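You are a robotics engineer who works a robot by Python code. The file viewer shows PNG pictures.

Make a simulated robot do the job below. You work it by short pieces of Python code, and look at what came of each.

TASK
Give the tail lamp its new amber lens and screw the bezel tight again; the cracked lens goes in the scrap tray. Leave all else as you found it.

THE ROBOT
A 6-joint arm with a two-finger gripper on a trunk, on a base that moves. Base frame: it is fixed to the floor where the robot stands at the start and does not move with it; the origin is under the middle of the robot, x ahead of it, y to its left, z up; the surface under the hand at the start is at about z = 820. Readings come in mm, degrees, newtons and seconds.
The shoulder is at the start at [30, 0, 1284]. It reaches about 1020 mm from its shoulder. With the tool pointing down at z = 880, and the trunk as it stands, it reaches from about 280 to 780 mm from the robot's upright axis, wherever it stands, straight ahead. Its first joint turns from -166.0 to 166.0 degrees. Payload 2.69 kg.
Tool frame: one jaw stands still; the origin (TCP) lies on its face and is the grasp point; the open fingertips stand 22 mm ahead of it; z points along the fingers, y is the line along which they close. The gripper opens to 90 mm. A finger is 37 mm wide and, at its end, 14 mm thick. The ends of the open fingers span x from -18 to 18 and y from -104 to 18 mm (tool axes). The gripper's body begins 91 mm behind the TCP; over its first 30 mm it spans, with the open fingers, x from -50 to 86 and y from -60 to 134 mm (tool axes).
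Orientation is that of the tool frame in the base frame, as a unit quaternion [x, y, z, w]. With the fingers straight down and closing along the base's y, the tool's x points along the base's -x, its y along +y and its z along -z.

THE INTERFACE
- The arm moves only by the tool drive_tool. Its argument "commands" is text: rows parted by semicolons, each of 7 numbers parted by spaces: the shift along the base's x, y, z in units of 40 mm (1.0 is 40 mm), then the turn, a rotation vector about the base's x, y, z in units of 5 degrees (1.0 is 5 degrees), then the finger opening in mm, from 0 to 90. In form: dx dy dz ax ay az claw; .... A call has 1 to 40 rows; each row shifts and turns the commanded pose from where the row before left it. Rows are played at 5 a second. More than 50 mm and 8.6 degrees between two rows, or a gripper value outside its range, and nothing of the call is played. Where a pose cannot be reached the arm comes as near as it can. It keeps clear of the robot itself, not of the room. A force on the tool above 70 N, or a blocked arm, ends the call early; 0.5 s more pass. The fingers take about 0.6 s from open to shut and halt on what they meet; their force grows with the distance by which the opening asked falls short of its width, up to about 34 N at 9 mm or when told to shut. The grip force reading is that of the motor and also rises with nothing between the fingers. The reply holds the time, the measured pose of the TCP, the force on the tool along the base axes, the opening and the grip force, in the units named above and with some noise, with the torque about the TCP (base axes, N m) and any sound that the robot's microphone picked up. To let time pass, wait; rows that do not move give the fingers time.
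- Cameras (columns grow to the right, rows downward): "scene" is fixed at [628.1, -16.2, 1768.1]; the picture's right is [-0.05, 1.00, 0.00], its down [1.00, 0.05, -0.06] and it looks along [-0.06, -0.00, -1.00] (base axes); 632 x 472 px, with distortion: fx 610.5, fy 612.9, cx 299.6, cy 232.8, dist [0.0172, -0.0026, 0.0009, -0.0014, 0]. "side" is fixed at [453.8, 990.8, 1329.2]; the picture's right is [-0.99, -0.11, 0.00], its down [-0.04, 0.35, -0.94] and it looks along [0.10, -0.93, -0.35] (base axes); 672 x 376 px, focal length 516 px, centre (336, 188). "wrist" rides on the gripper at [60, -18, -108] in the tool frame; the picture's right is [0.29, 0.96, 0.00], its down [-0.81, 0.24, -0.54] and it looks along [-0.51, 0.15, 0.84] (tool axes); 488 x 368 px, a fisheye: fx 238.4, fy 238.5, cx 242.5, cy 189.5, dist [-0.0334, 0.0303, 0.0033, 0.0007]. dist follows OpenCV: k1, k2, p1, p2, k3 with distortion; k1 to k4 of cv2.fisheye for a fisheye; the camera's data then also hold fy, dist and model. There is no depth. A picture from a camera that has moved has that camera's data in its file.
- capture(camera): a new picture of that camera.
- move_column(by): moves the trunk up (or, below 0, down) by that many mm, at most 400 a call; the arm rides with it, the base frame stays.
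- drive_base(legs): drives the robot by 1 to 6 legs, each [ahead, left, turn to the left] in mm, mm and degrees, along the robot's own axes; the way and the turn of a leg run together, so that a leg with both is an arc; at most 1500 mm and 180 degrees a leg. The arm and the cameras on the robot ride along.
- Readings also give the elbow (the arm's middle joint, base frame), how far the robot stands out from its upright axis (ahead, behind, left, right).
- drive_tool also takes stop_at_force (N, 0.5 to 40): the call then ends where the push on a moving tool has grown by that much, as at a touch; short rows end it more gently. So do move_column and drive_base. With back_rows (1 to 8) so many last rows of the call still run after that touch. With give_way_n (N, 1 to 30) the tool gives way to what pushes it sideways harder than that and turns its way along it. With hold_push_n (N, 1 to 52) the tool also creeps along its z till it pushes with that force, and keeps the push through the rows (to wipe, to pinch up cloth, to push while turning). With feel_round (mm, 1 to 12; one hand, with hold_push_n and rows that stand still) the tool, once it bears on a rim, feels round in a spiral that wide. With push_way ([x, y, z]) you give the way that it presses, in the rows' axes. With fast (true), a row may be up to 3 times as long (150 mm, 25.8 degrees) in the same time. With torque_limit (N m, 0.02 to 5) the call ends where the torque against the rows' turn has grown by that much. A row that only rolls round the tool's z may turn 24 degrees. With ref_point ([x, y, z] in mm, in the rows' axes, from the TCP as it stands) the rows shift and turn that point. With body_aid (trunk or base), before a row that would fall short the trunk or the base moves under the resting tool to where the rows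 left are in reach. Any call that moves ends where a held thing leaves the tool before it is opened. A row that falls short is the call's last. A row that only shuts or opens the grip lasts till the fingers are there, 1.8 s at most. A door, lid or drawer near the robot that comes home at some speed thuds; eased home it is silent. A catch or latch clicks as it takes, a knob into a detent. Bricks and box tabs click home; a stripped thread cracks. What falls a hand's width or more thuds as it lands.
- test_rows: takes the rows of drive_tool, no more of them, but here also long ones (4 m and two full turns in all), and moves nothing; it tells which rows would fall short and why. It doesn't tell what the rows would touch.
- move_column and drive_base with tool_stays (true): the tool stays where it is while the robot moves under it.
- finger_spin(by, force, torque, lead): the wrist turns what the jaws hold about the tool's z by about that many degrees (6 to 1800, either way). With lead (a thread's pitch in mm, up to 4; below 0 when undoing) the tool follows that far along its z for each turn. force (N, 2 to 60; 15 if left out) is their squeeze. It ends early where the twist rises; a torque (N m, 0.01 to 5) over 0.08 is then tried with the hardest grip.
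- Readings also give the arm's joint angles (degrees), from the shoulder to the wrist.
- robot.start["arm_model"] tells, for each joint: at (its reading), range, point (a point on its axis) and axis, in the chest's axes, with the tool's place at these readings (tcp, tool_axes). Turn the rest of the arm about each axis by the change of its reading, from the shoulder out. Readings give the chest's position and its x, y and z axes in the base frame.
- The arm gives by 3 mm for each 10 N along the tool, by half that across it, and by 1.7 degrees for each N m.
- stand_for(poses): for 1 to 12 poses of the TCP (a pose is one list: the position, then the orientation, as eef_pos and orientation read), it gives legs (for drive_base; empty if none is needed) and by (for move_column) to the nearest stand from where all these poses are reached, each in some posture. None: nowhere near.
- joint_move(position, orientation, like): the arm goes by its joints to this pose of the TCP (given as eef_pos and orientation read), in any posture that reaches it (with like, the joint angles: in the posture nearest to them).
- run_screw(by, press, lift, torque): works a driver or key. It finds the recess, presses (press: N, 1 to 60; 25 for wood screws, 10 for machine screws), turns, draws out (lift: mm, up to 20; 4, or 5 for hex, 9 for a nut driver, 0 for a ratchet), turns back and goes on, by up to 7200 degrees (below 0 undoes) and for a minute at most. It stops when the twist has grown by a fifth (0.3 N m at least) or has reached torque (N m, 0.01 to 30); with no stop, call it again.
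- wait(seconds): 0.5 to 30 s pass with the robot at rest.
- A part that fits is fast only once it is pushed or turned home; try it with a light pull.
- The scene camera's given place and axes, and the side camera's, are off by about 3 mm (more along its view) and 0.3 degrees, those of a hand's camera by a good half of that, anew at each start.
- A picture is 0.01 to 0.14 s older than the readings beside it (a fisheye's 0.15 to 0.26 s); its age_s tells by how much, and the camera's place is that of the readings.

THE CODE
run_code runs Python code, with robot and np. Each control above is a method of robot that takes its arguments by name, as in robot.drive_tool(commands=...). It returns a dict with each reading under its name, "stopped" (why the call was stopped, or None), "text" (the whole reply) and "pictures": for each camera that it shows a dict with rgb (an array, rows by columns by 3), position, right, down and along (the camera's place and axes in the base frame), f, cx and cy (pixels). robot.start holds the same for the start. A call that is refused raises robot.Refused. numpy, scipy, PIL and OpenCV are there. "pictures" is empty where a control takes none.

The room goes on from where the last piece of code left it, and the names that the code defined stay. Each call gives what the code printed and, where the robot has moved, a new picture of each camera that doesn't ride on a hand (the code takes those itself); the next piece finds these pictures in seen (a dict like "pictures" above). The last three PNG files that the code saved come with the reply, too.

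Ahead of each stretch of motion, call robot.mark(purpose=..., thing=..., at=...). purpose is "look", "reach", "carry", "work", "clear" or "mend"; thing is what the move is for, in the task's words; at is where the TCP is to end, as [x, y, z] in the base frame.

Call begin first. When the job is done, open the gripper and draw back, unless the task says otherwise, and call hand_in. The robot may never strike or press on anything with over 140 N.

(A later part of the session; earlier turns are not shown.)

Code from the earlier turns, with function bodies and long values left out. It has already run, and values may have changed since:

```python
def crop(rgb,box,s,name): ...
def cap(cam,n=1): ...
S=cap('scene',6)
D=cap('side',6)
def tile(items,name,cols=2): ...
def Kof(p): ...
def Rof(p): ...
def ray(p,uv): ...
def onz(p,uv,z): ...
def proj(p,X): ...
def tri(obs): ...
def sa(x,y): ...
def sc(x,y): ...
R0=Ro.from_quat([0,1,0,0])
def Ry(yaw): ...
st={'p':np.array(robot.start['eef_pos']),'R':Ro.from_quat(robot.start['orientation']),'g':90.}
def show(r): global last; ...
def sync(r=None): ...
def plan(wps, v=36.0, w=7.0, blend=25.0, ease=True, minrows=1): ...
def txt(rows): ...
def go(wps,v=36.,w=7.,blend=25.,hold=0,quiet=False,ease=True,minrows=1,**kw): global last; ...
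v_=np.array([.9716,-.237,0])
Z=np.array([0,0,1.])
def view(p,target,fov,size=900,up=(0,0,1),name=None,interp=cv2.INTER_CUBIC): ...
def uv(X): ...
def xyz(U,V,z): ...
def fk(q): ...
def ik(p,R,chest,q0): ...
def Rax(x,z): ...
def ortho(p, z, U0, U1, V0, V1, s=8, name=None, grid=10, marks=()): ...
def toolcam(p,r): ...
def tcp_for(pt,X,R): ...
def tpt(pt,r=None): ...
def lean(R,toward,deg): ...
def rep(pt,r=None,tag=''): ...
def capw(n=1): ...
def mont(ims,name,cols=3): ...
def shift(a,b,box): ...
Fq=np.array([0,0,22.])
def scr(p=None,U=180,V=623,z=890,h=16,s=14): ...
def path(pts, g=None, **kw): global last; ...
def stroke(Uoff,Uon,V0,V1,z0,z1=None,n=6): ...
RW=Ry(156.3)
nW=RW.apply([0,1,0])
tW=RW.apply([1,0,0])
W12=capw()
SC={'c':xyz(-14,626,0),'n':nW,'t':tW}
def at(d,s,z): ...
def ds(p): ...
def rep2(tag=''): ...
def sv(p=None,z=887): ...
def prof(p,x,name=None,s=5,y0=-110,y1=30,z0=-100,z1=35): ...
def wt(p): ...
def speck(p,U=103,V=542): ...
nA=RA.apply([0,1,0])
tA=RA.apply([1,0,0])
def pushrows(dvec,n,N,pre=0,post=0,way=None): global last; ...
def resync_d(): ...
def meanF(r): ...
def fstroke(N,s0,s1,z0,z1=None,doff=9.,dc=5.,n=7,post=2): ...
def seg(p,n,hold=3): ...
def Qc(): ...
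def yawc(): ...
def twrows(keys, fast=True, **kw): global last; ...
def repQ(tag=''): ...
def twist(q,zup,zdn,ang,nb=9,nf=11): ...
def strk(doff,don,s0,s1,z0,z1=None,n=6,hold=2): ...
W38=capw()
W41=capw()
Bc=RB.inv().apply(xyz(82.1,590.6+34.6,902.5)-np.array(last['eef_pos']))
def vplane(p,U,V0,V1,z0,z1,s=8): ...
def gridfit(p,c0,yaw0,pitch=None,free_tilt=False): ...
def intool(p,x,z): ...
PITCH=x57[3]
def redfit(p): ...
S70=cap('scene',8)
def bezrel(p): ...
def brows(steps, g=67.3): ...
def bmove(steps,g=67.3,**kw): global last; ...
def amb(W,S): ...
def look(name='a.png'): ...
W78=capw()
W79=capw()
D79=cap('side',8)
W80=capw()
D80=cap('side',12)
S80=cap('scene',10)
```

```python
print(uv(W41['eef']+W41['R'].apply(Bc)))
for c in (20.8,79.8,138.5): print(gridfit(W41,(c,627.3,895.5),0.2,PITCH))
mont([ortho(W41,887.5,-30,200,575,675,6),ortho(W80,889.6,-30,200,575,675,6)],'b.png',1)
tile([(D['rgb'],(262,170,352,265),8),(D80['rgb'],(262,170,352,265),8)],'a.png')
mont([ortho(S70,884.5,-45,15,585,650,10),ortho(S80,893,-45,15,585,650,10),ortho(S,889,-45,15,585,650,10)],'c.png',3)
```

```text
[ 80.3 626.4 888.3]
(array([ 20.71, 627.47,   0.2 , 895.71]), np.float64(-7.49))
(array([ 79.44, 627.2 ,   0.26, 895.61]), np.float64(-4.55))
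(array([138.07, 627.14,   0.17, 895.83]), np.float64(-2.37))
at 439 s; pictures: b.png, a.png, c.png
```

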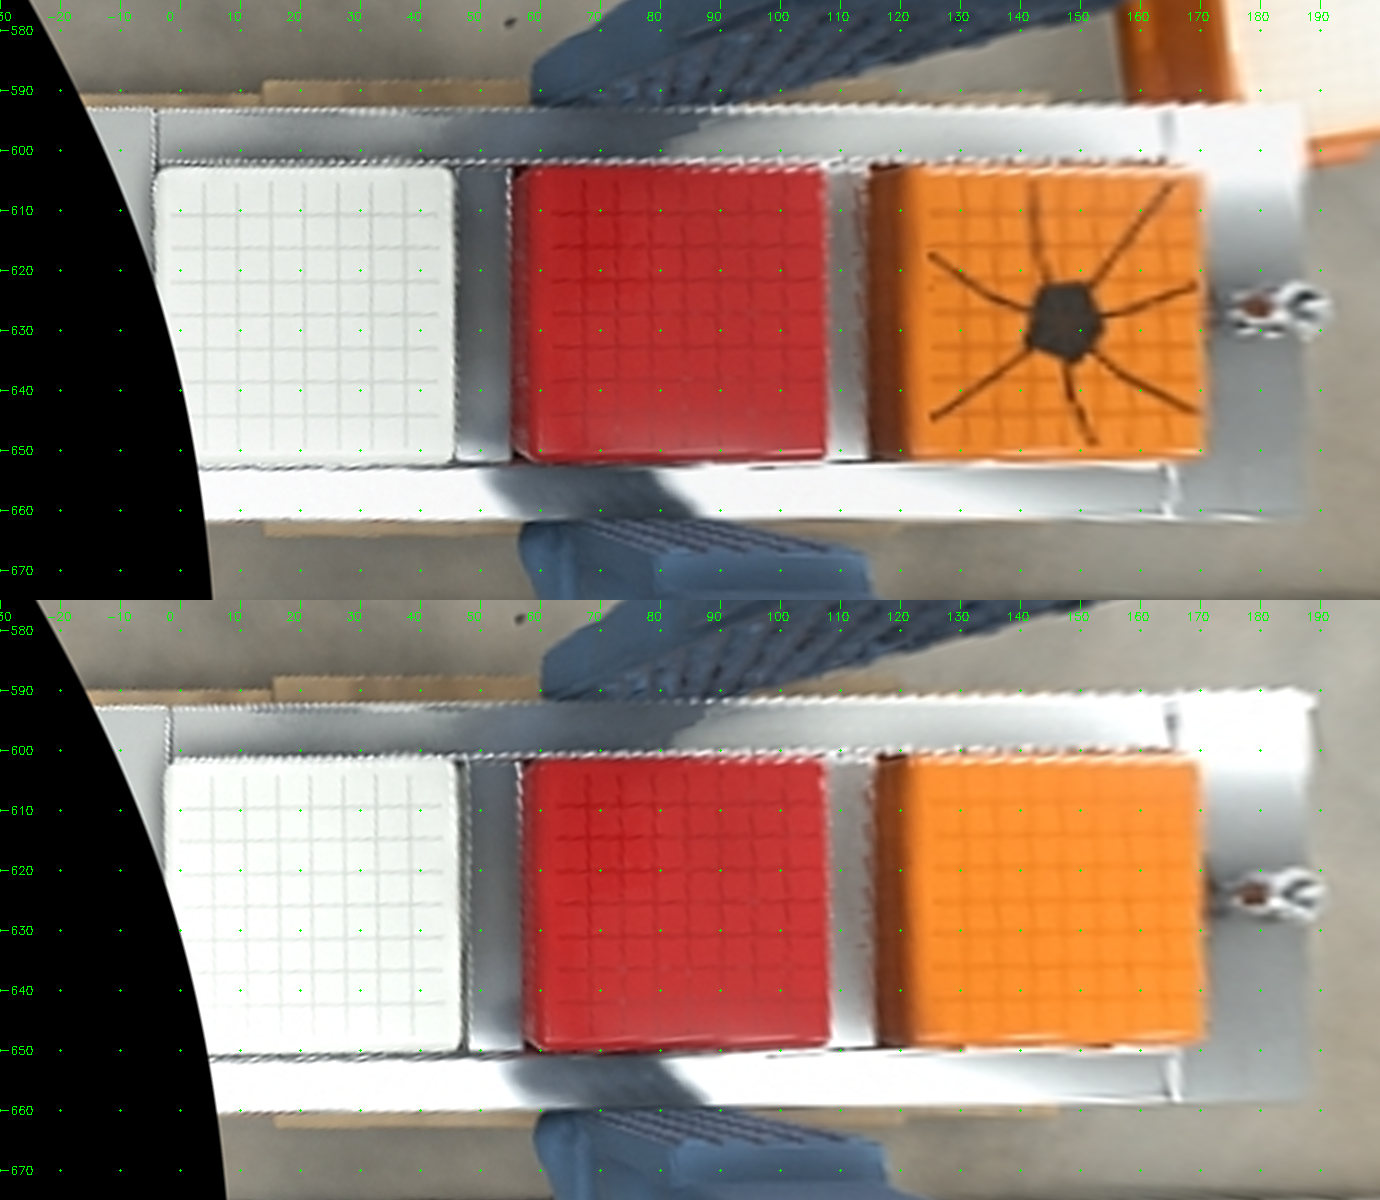

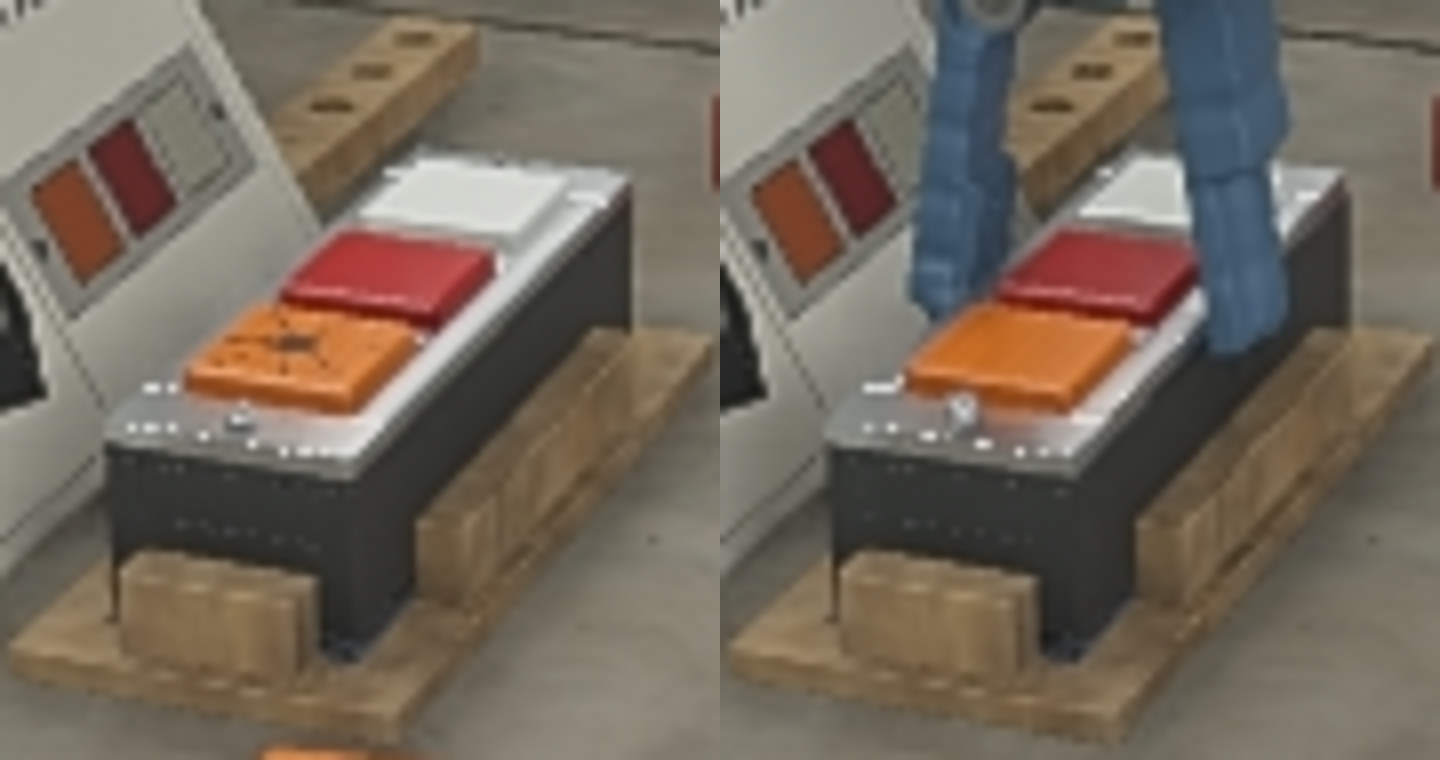

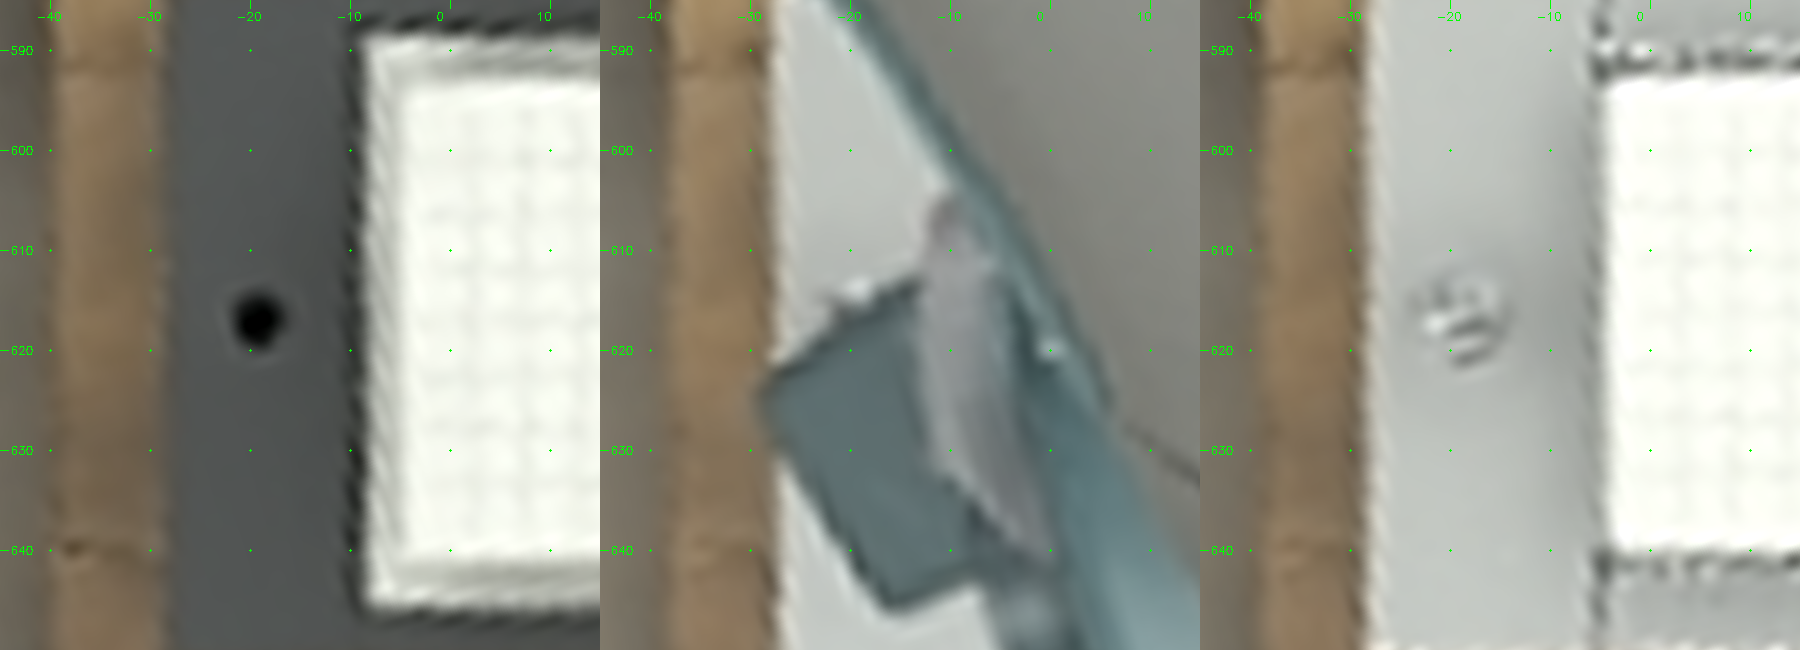

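```python
r=bmove([(-0.7,0,-1.2,0,1),(0,0,0,0,1)])
robot.mark(purpose='clear',thing='bezel',at=[float(x) for x in st['p']+Z*35])
r=robot.drive_tool(commands='0 0 0 0 0 0 80');last=r;st['g']=80
SC.update(c=xyz(-14,626.8,0),n=nW,t=tW)
robot.mark(purpose='reach',thing='bezel screw at the white end',at=[float(x) for x in at(9,10,892)])
p0=st['p'].copy()
wp=[(p0-v_*2+Z*12,st['R'],80),(p0-v_*2+Z*40,st['R'],78),(at(11,9,918),RW,20),(at(11,9,907),RW,20)]
rows,_=plan(wp,24,7,12,True,1);print(robot.test_rows(commands=txt(rows))['text'])
r=go(wp,v=24,blend=12,hold=3)
W81=capw();rep2()
mont([W81['rgb'].repeat(2,0).repeat(2,1),sv(W81,886),sv(W81,893)],'a.png',3)
crop(W81['rgb'],(0,0,488,368),2.5,'a.png');mont([sv(W81,886),sv(W81,893),view(W81,SC['c']+Z*890,20,640)['rgb']],'b.png',3)
```

```text
t 439.3 pt [ 81.5 624.9 890.2] cmd [ 81.5 625.1 889.9] F(u,v,z) [ 0.6 -1.1 -0.2] T [-0.03, -0.07, -0.15] w 69.7 
mean None []
every row is in reach
t 444.0 pos [610.4, -177.0, 930.4] rot [156.3  -0.    0.1] F [0.0, 0.5, -1.0] T [0.0, -0.01, 0.0] w 20.4 gf 0.0 J [8.7, 25.3, 0.0, 127.8, 0.3, 26.8, -165.7] stop None
   >> mean force: [0.36, 0.07, 0.14] | joints allow a turn about the tool's z of: [330.0, 0.0]
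 t 444.0 d,s,z [ 11.7  10.3 908.4] cmd [ 11.   9. 907.] F n,t,z [-0.5 -0.2 -1. ] w 20.4
at 444 s; pictures: scene, side, a.png, b.png
```

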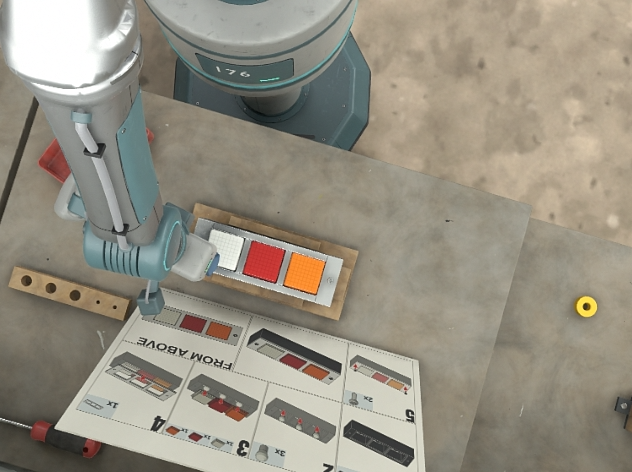

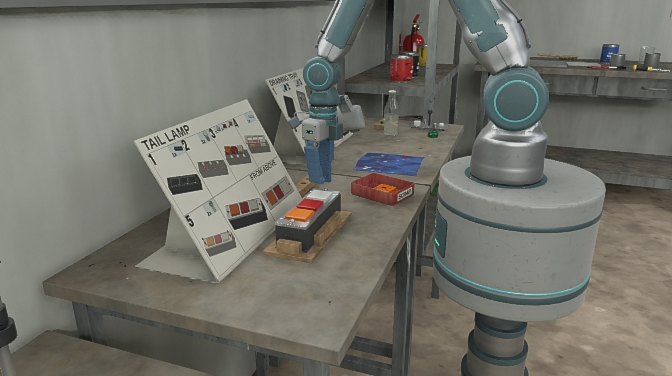

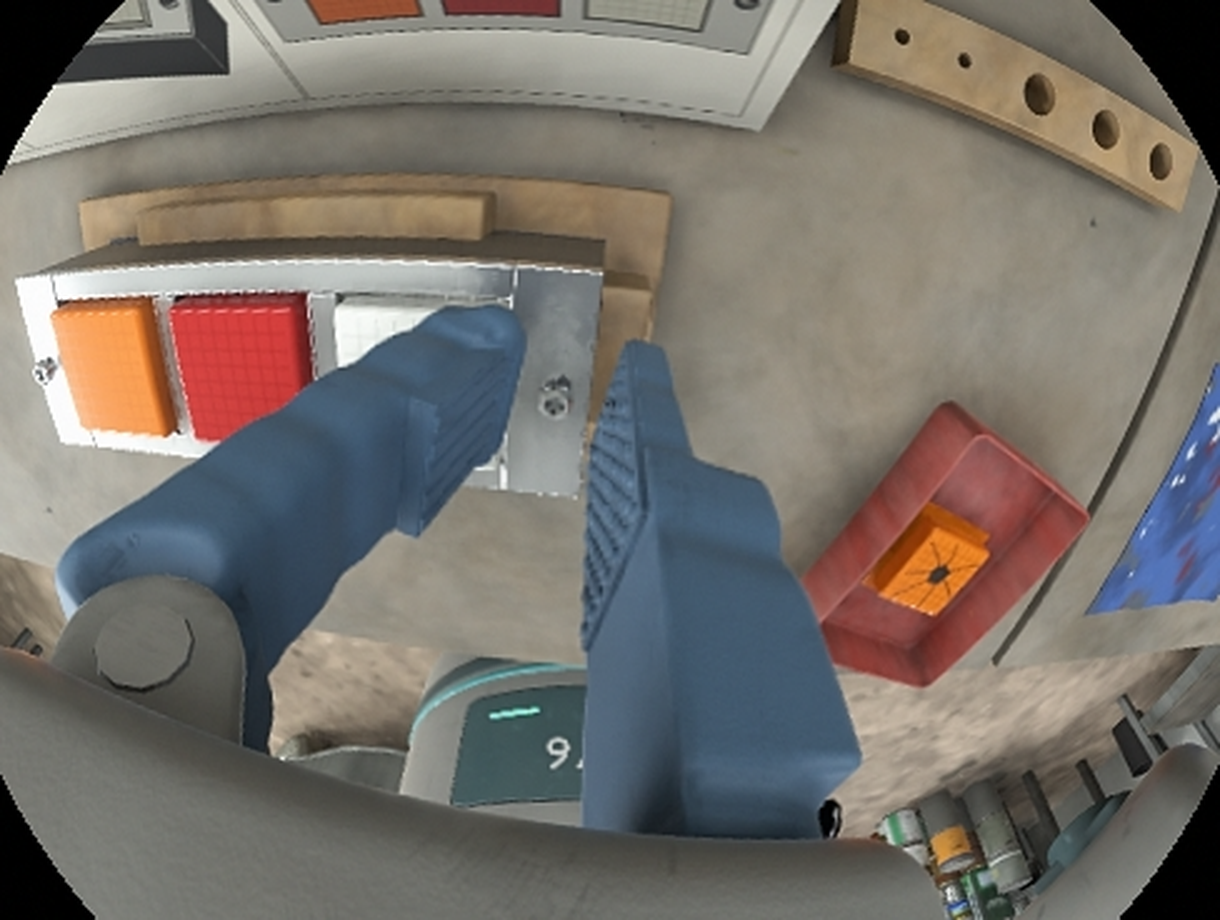

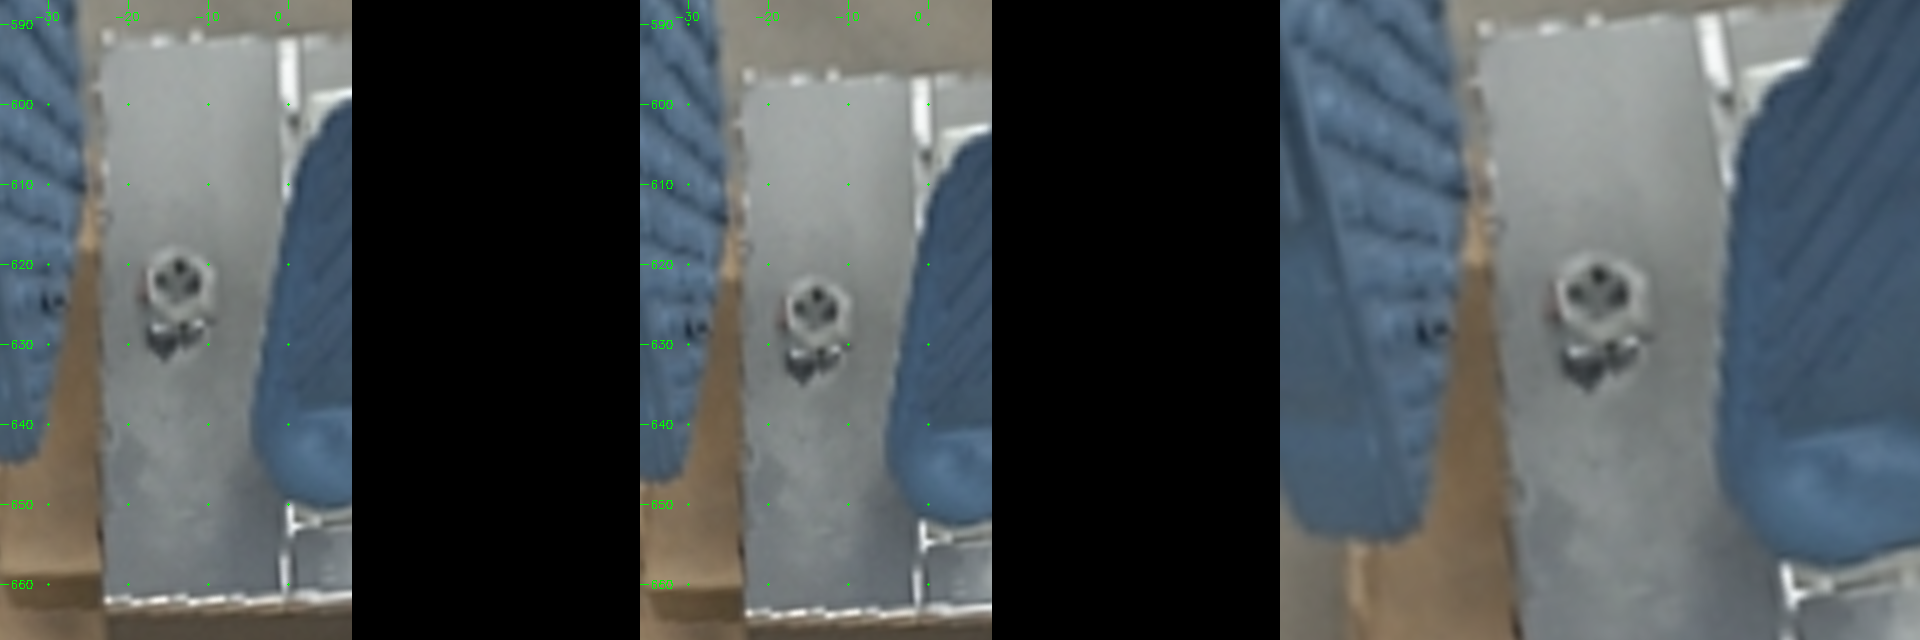

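```python
for i in range(1,43):
    W=globals()['W%d'%i]
    if 'eef' in W:
        y=(W['R']*R0.inv()).as_euler('zyx',degrees=True)
        print(i,np.round(y,1),uv(W['eef']+W['R'].apply(Fq)),ds(W['eef']) if y[0]>120 else '')
print(np.round(nW,3),np.round(tW,3),np.round(nA,3),np.round(tA,3))
print(gridfit(W81,(82,626,896),0.5,PITCH),gridfit(W81,(141,625.5,896),0.5,PITCH))
```

```text
6 [76.2 -7.7 -2.2] [202.3 624.1 898.7] 
7 [-13.7   0.   -0. ] [188.5 637.7 894.9] 
8 [-13.8  -0.7   0.4] [186.1 617.5 892. ] 
9 [-13.8   0.   -0. ] [188.9 599.7 890.5] 
10 [-13.8  -0.1  -0.1] [188.3 588.7 892. ] 
11 [156.2   0.4  -0. ] [-24.1 606.4 898. ] [ 13.4 -18.3 898. ]
12 [156.2   0.4  -0. ] [-19.2 611.9 888.1] [  7.6 -13.8 888.1]
13 [156.5   0.1   0.2] [-23.4 630.7 931.6] [  8.7   5.5 931.6]
14 [76.5  5.8  0.9] [ 84.5 583.3 898.7] 
15 [76.9  6.1  0.9] [ 83.4 587.8 872.6] 
16 [76.7  5.9  0.9] [ 83.7 587.8 881.6] 
17 [76.7  5.8  0.9] [ 82.5 589.  876.2] 
18 [76.7  6.   0.9] [ 82.6 587.3 882.9] 
19 [76.5  6.4  1.1] [ 83.1 590.1 878.3] 
20 [76.6  6.3  0.9] [ 82.9 583.8 902.2] 
21 [-13.6   0.1  -0.5] [188.4 630.4 890.9] 
22 [76.   9.7  2.6] [ 81.3 580.7 893.8] 
23 [76.4  9.7  2.6] [ 82.  586.4 876.6] 
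24 [76.3 10.   2.7] [ 81.  585.5 884.4] 
25 [76.3 10.2  2.5] [ 80.  588.8 884.7] 
26 [-13.8   0.1  -0.2] [188.9 634.3 890.8] 
27 [-25.1   0.2  -0.3] [173.  629.9 900.4] 
28 [175.   -0.8   0.1] [184.  610.3 894.8] [-192.   -50.9  894.8]
29 [76.2  0.1 -0.1] [174.9 624.6 900.7] 
30 [76.1  8.8  2.3] [ 81.5 581.8 892.3] 
31 [76.1  8.5  2.3] [ 80.6 587.3 874.2] 
32 [76.   8.9  2.4] [ 82.3 587.9 885.2] 
33 [155.9  -0.    0.2] [-25.5 625.9 891.3] [ 11.6   1.1 891.3]
34 [76.1  8.8  2.3] [ 82.9 581.1 894.8] 
35 [76.2  8.7  2. ] [ 85.1 588.3 874. ] 
36 [76.3  8.8  2.1] [ 84.6 586.2 881.6] 
37 [76.2  8.4  4.2] [ 83.6 586.5 884.3] 
38 [155.9   0.2   0.2] [-20.1 613.5 891.4] [  8.4 -12.  891.4]
39 [-13.9   0.1  -0.6] [190.1 630.5 892.2] 
40 [76.2  8.6  2.1] [ 80.1 581.2 892.7] 
41 [76.2  8.6  2.2] [ 80.5 589.7 875.4] 
42 [76.3  8.7  2.2] [ 82.2 588.6 889.7] 
[-0.4  -0.92  0.  ] [ 0.92 -0.4   0.  ] [0.24 0.97 0.  ] [-0.97  0.24  0.  ]
(array([ 82.94, 627.09,   0.84, 897.33]), np.float64(-2.99)) (array([157.96, 617.2 ,  -1.8 , 887.2 ]), np.float64(-1.79))
at 444 s; pictures: none, as the robot has not moved
```

```python
SC.update(c=xyz(-14,627,0))
r=path([(at(9.5,9,890.3),4),(at(9.5,9,890.3),2)]);rep2('beside');W82=capw()
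robot.mark(purpose='work',thing='bezel screw at the white end',at=[float(x) for x in at(9,-13,889)])
r=path([(at(-1,9,890.3),3),(at(-1,-13,890.3),6),(at(-1,-13,890.3),2)]);rep2('end');print(meanF(r))
W83=capw()
def hv(W,z=893,fov=14,size=420): return view(W,SC['c']+Z*z,fov,size)['rgb']
mont([sv(W82,896),sv(W83,896),hv(W82),hv(W83)],'b.png',4)
```

```text
beside t 445.3 d,s,z [ 11.1   9.4 888.8] cmd [  9.5   9.  890.3] F n,t,z [-0.1 -0.4  0.6] w 20.4
end t 447.6 d,s,z [  4.6 -12.  891. ] cmd [ -1.  -13.  890.3] F n,t,z [15.1  3.1 -0.5] w 20.4
[14.93  4.21  0.44]
at 448 s; pictures: scene, side, b.png
```

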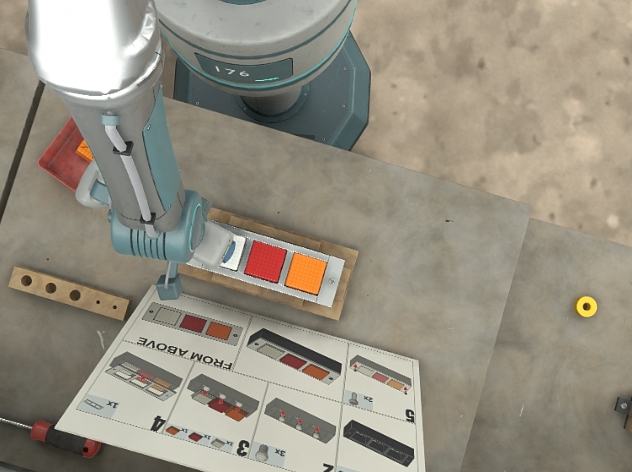

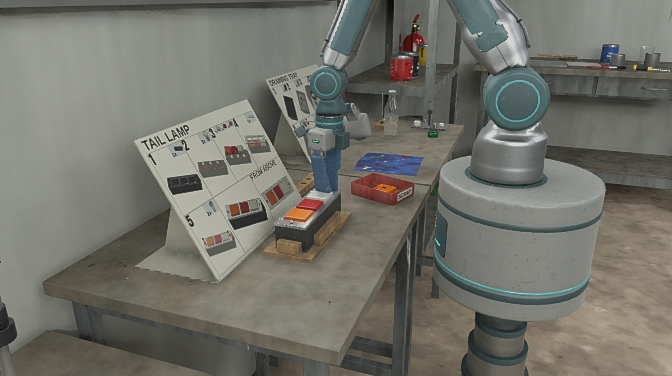

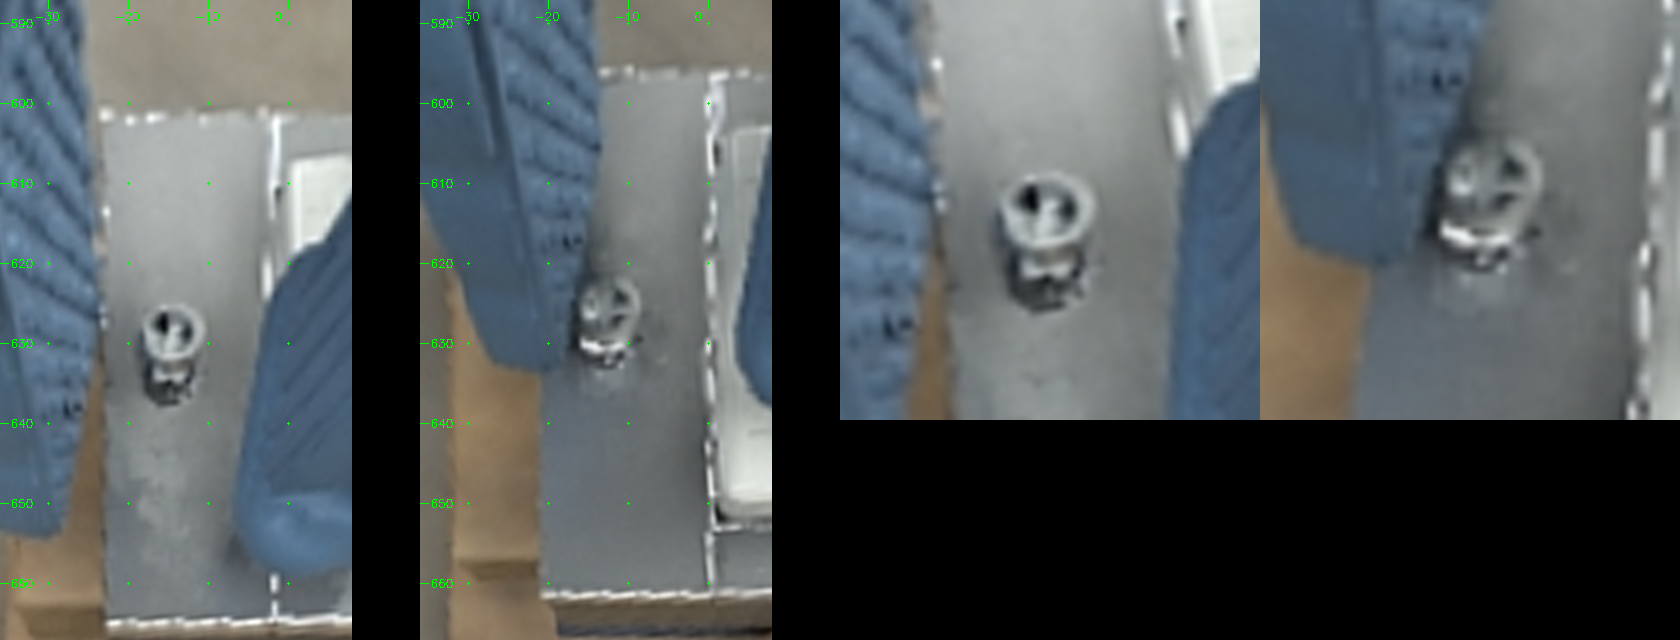

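```python
def cw(doff,don,z,s0=9,s1=-13,n=6,hold=2,z1=None,**kw):
    d,s,z0=ds(st['p']);z1=z if z1 is None else z1
    r=path([(at(doff,s,z0),2),(at(doff,s0,z),3),(at(don,s0,z),2),(at(don,s1,z1),n)]+([(at(don,s1,z1),hold)] if hold else []),**kw)
    f=meanF(r);print('t',r['t'],ds(r['eef_pos']),'F',f,'ratio',round(f[1]/max(f[0],.1),2));return f
ims=[hv(W83,891)]
for z in (890,889.8,889.5):
    f=cw(7.5,-1,z);ims.append(hv(capw(),891))
    if f[1]/f[0]>0.42: break
mont(ims,'b.png',4)
```

```text
t 451.4 [  4.4 -12.5 891. ] F [14.11  5.16  0.47] ratio 0.37
t 455.1 [  3.2 -14.5 888.9] F [17.37  5.32  1.63] ratio 0.31
t 459.1 [  3.7 -11.2 889.4] F [18.4   9.36  2.17] ratio 0.51
at 460 s; pictures: scene, side, b.png
```

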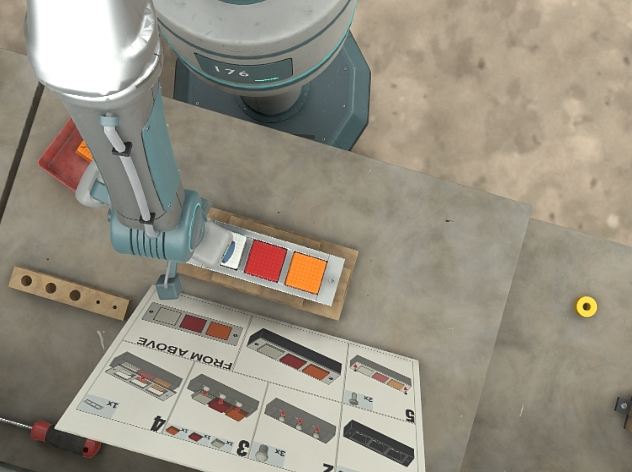

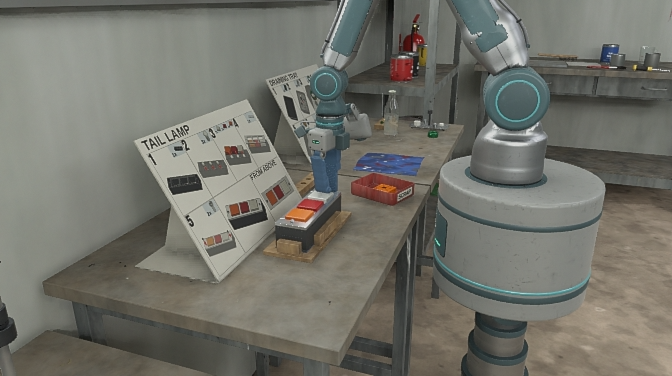

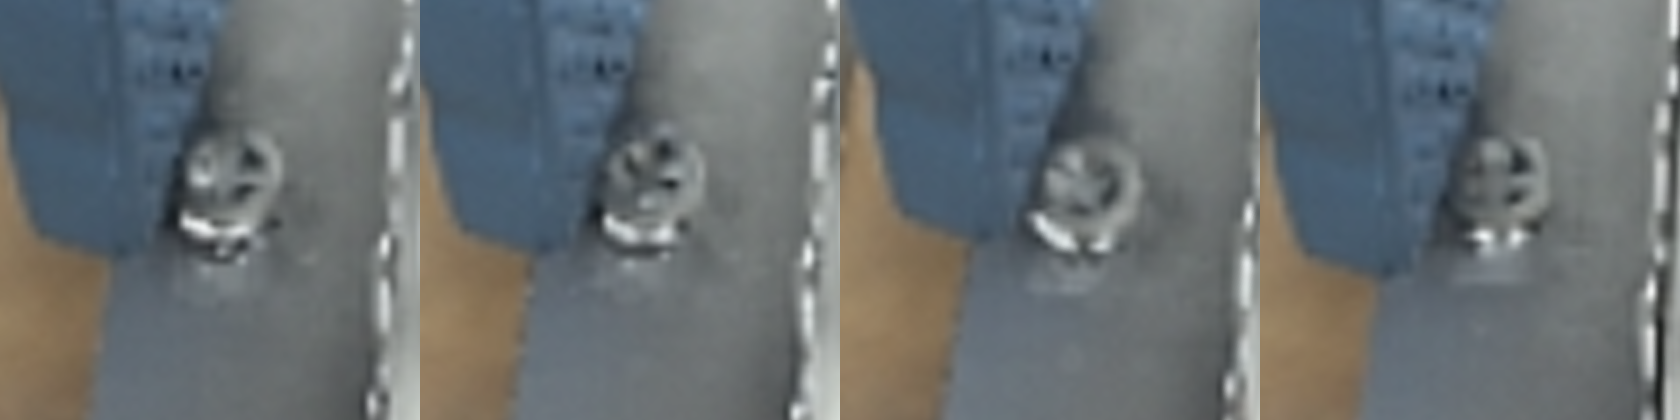

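```python
W84=capw()
mont([ortho(W,z,-30,6,585,670,10) for W,z in ((W12,887.5),(W84,889),(W83,889),(W38,888))],'a.png',4)
mont([hv(W,890,14,500) for W in (W12,W84,W83)],'b.png',3)
```

```text
at 461 s; pictures: a.png, b.png
```

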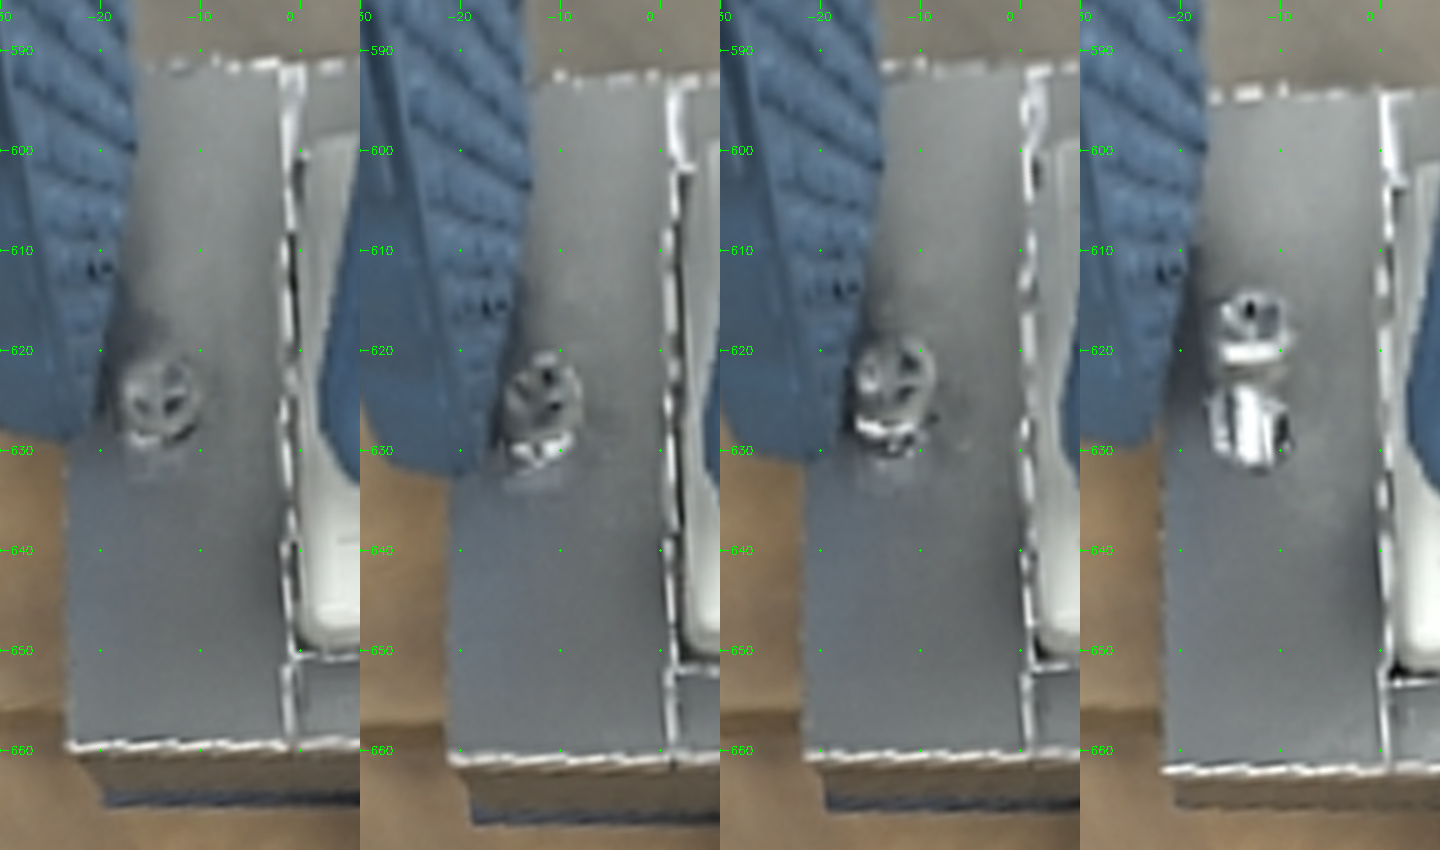

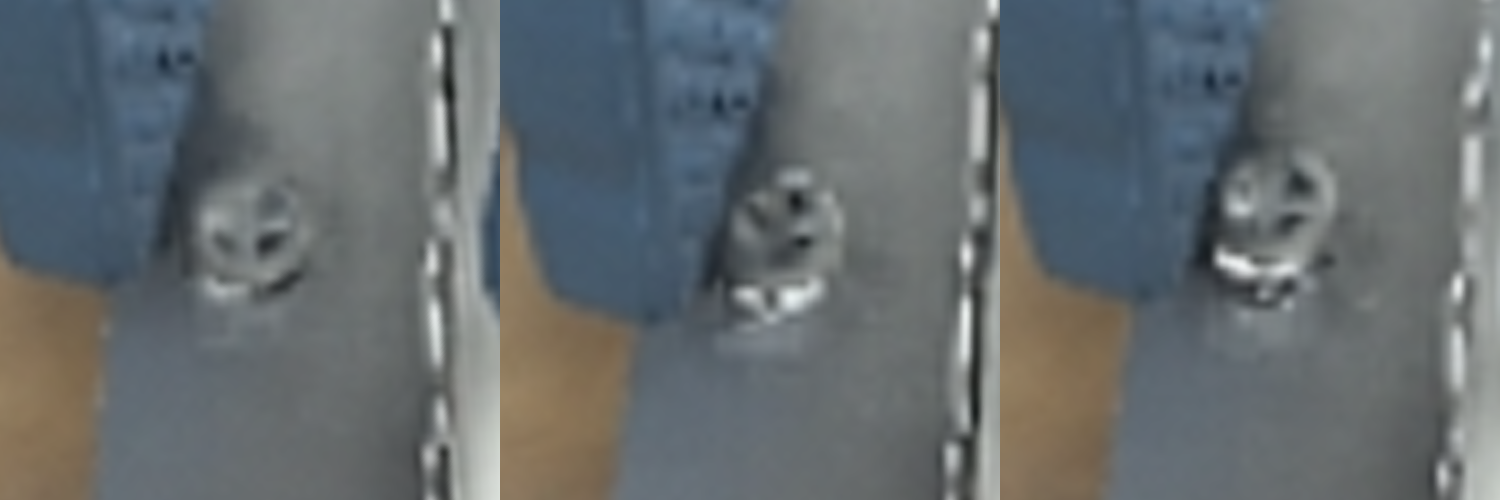

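```python
ims=[ortho(W12,887.5,-24,-2,612,642,16),ortho(W84,889,-24,-2,612,642,16)]
for z in (889.7,889.6):
    f=cw(7,-2.5,z);W=capw();ims.append(ortho(W,889,-24,-2,612,642,16))
mont(ims,'b.png',4)
```

```text
t 464.0 [  3.8 -12.1 890.5] F [20.26  8.02  1.56] ratio 0.4
t 467.7 [  5.3 -11.8 890.7] F [23.16 11.22  1.93] ratio 0.48
at 468 s; pictures: scene, side, b.png
```

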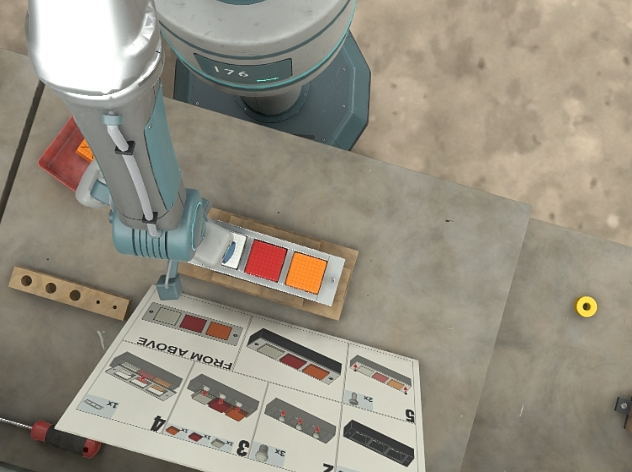

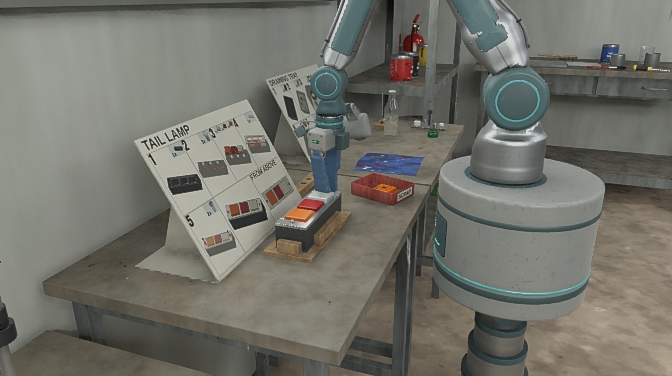

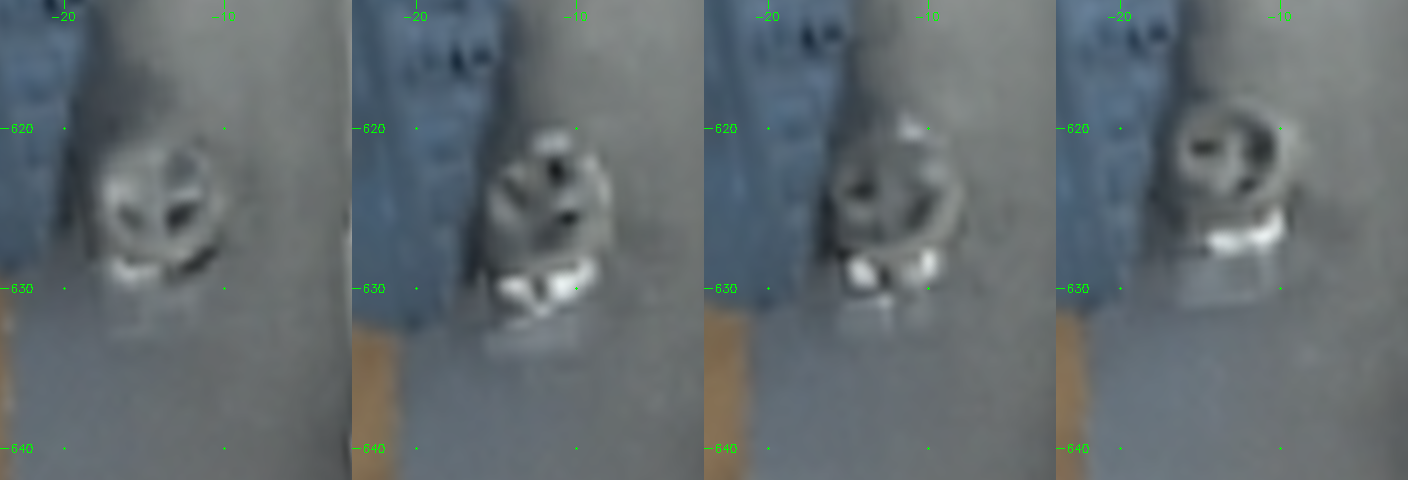

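```python
W85=capw();D85=cap('side',8);S85=cap('scene',6)
tile([(D['rgb'],(262,170,352,265),8),(D85['rgb'],(262,170,352,265),8)],'a.png')
crop(W85['rgb'],(0,0,488,368),2.5,'b.png')
mont([ortho(S,887,-50,220,555,680,5),ortho(S85,887,-50,220,555,680,5)],'c.png',1)
```

```text
at 468 s; pictures: a.png, b.png, c.png
```

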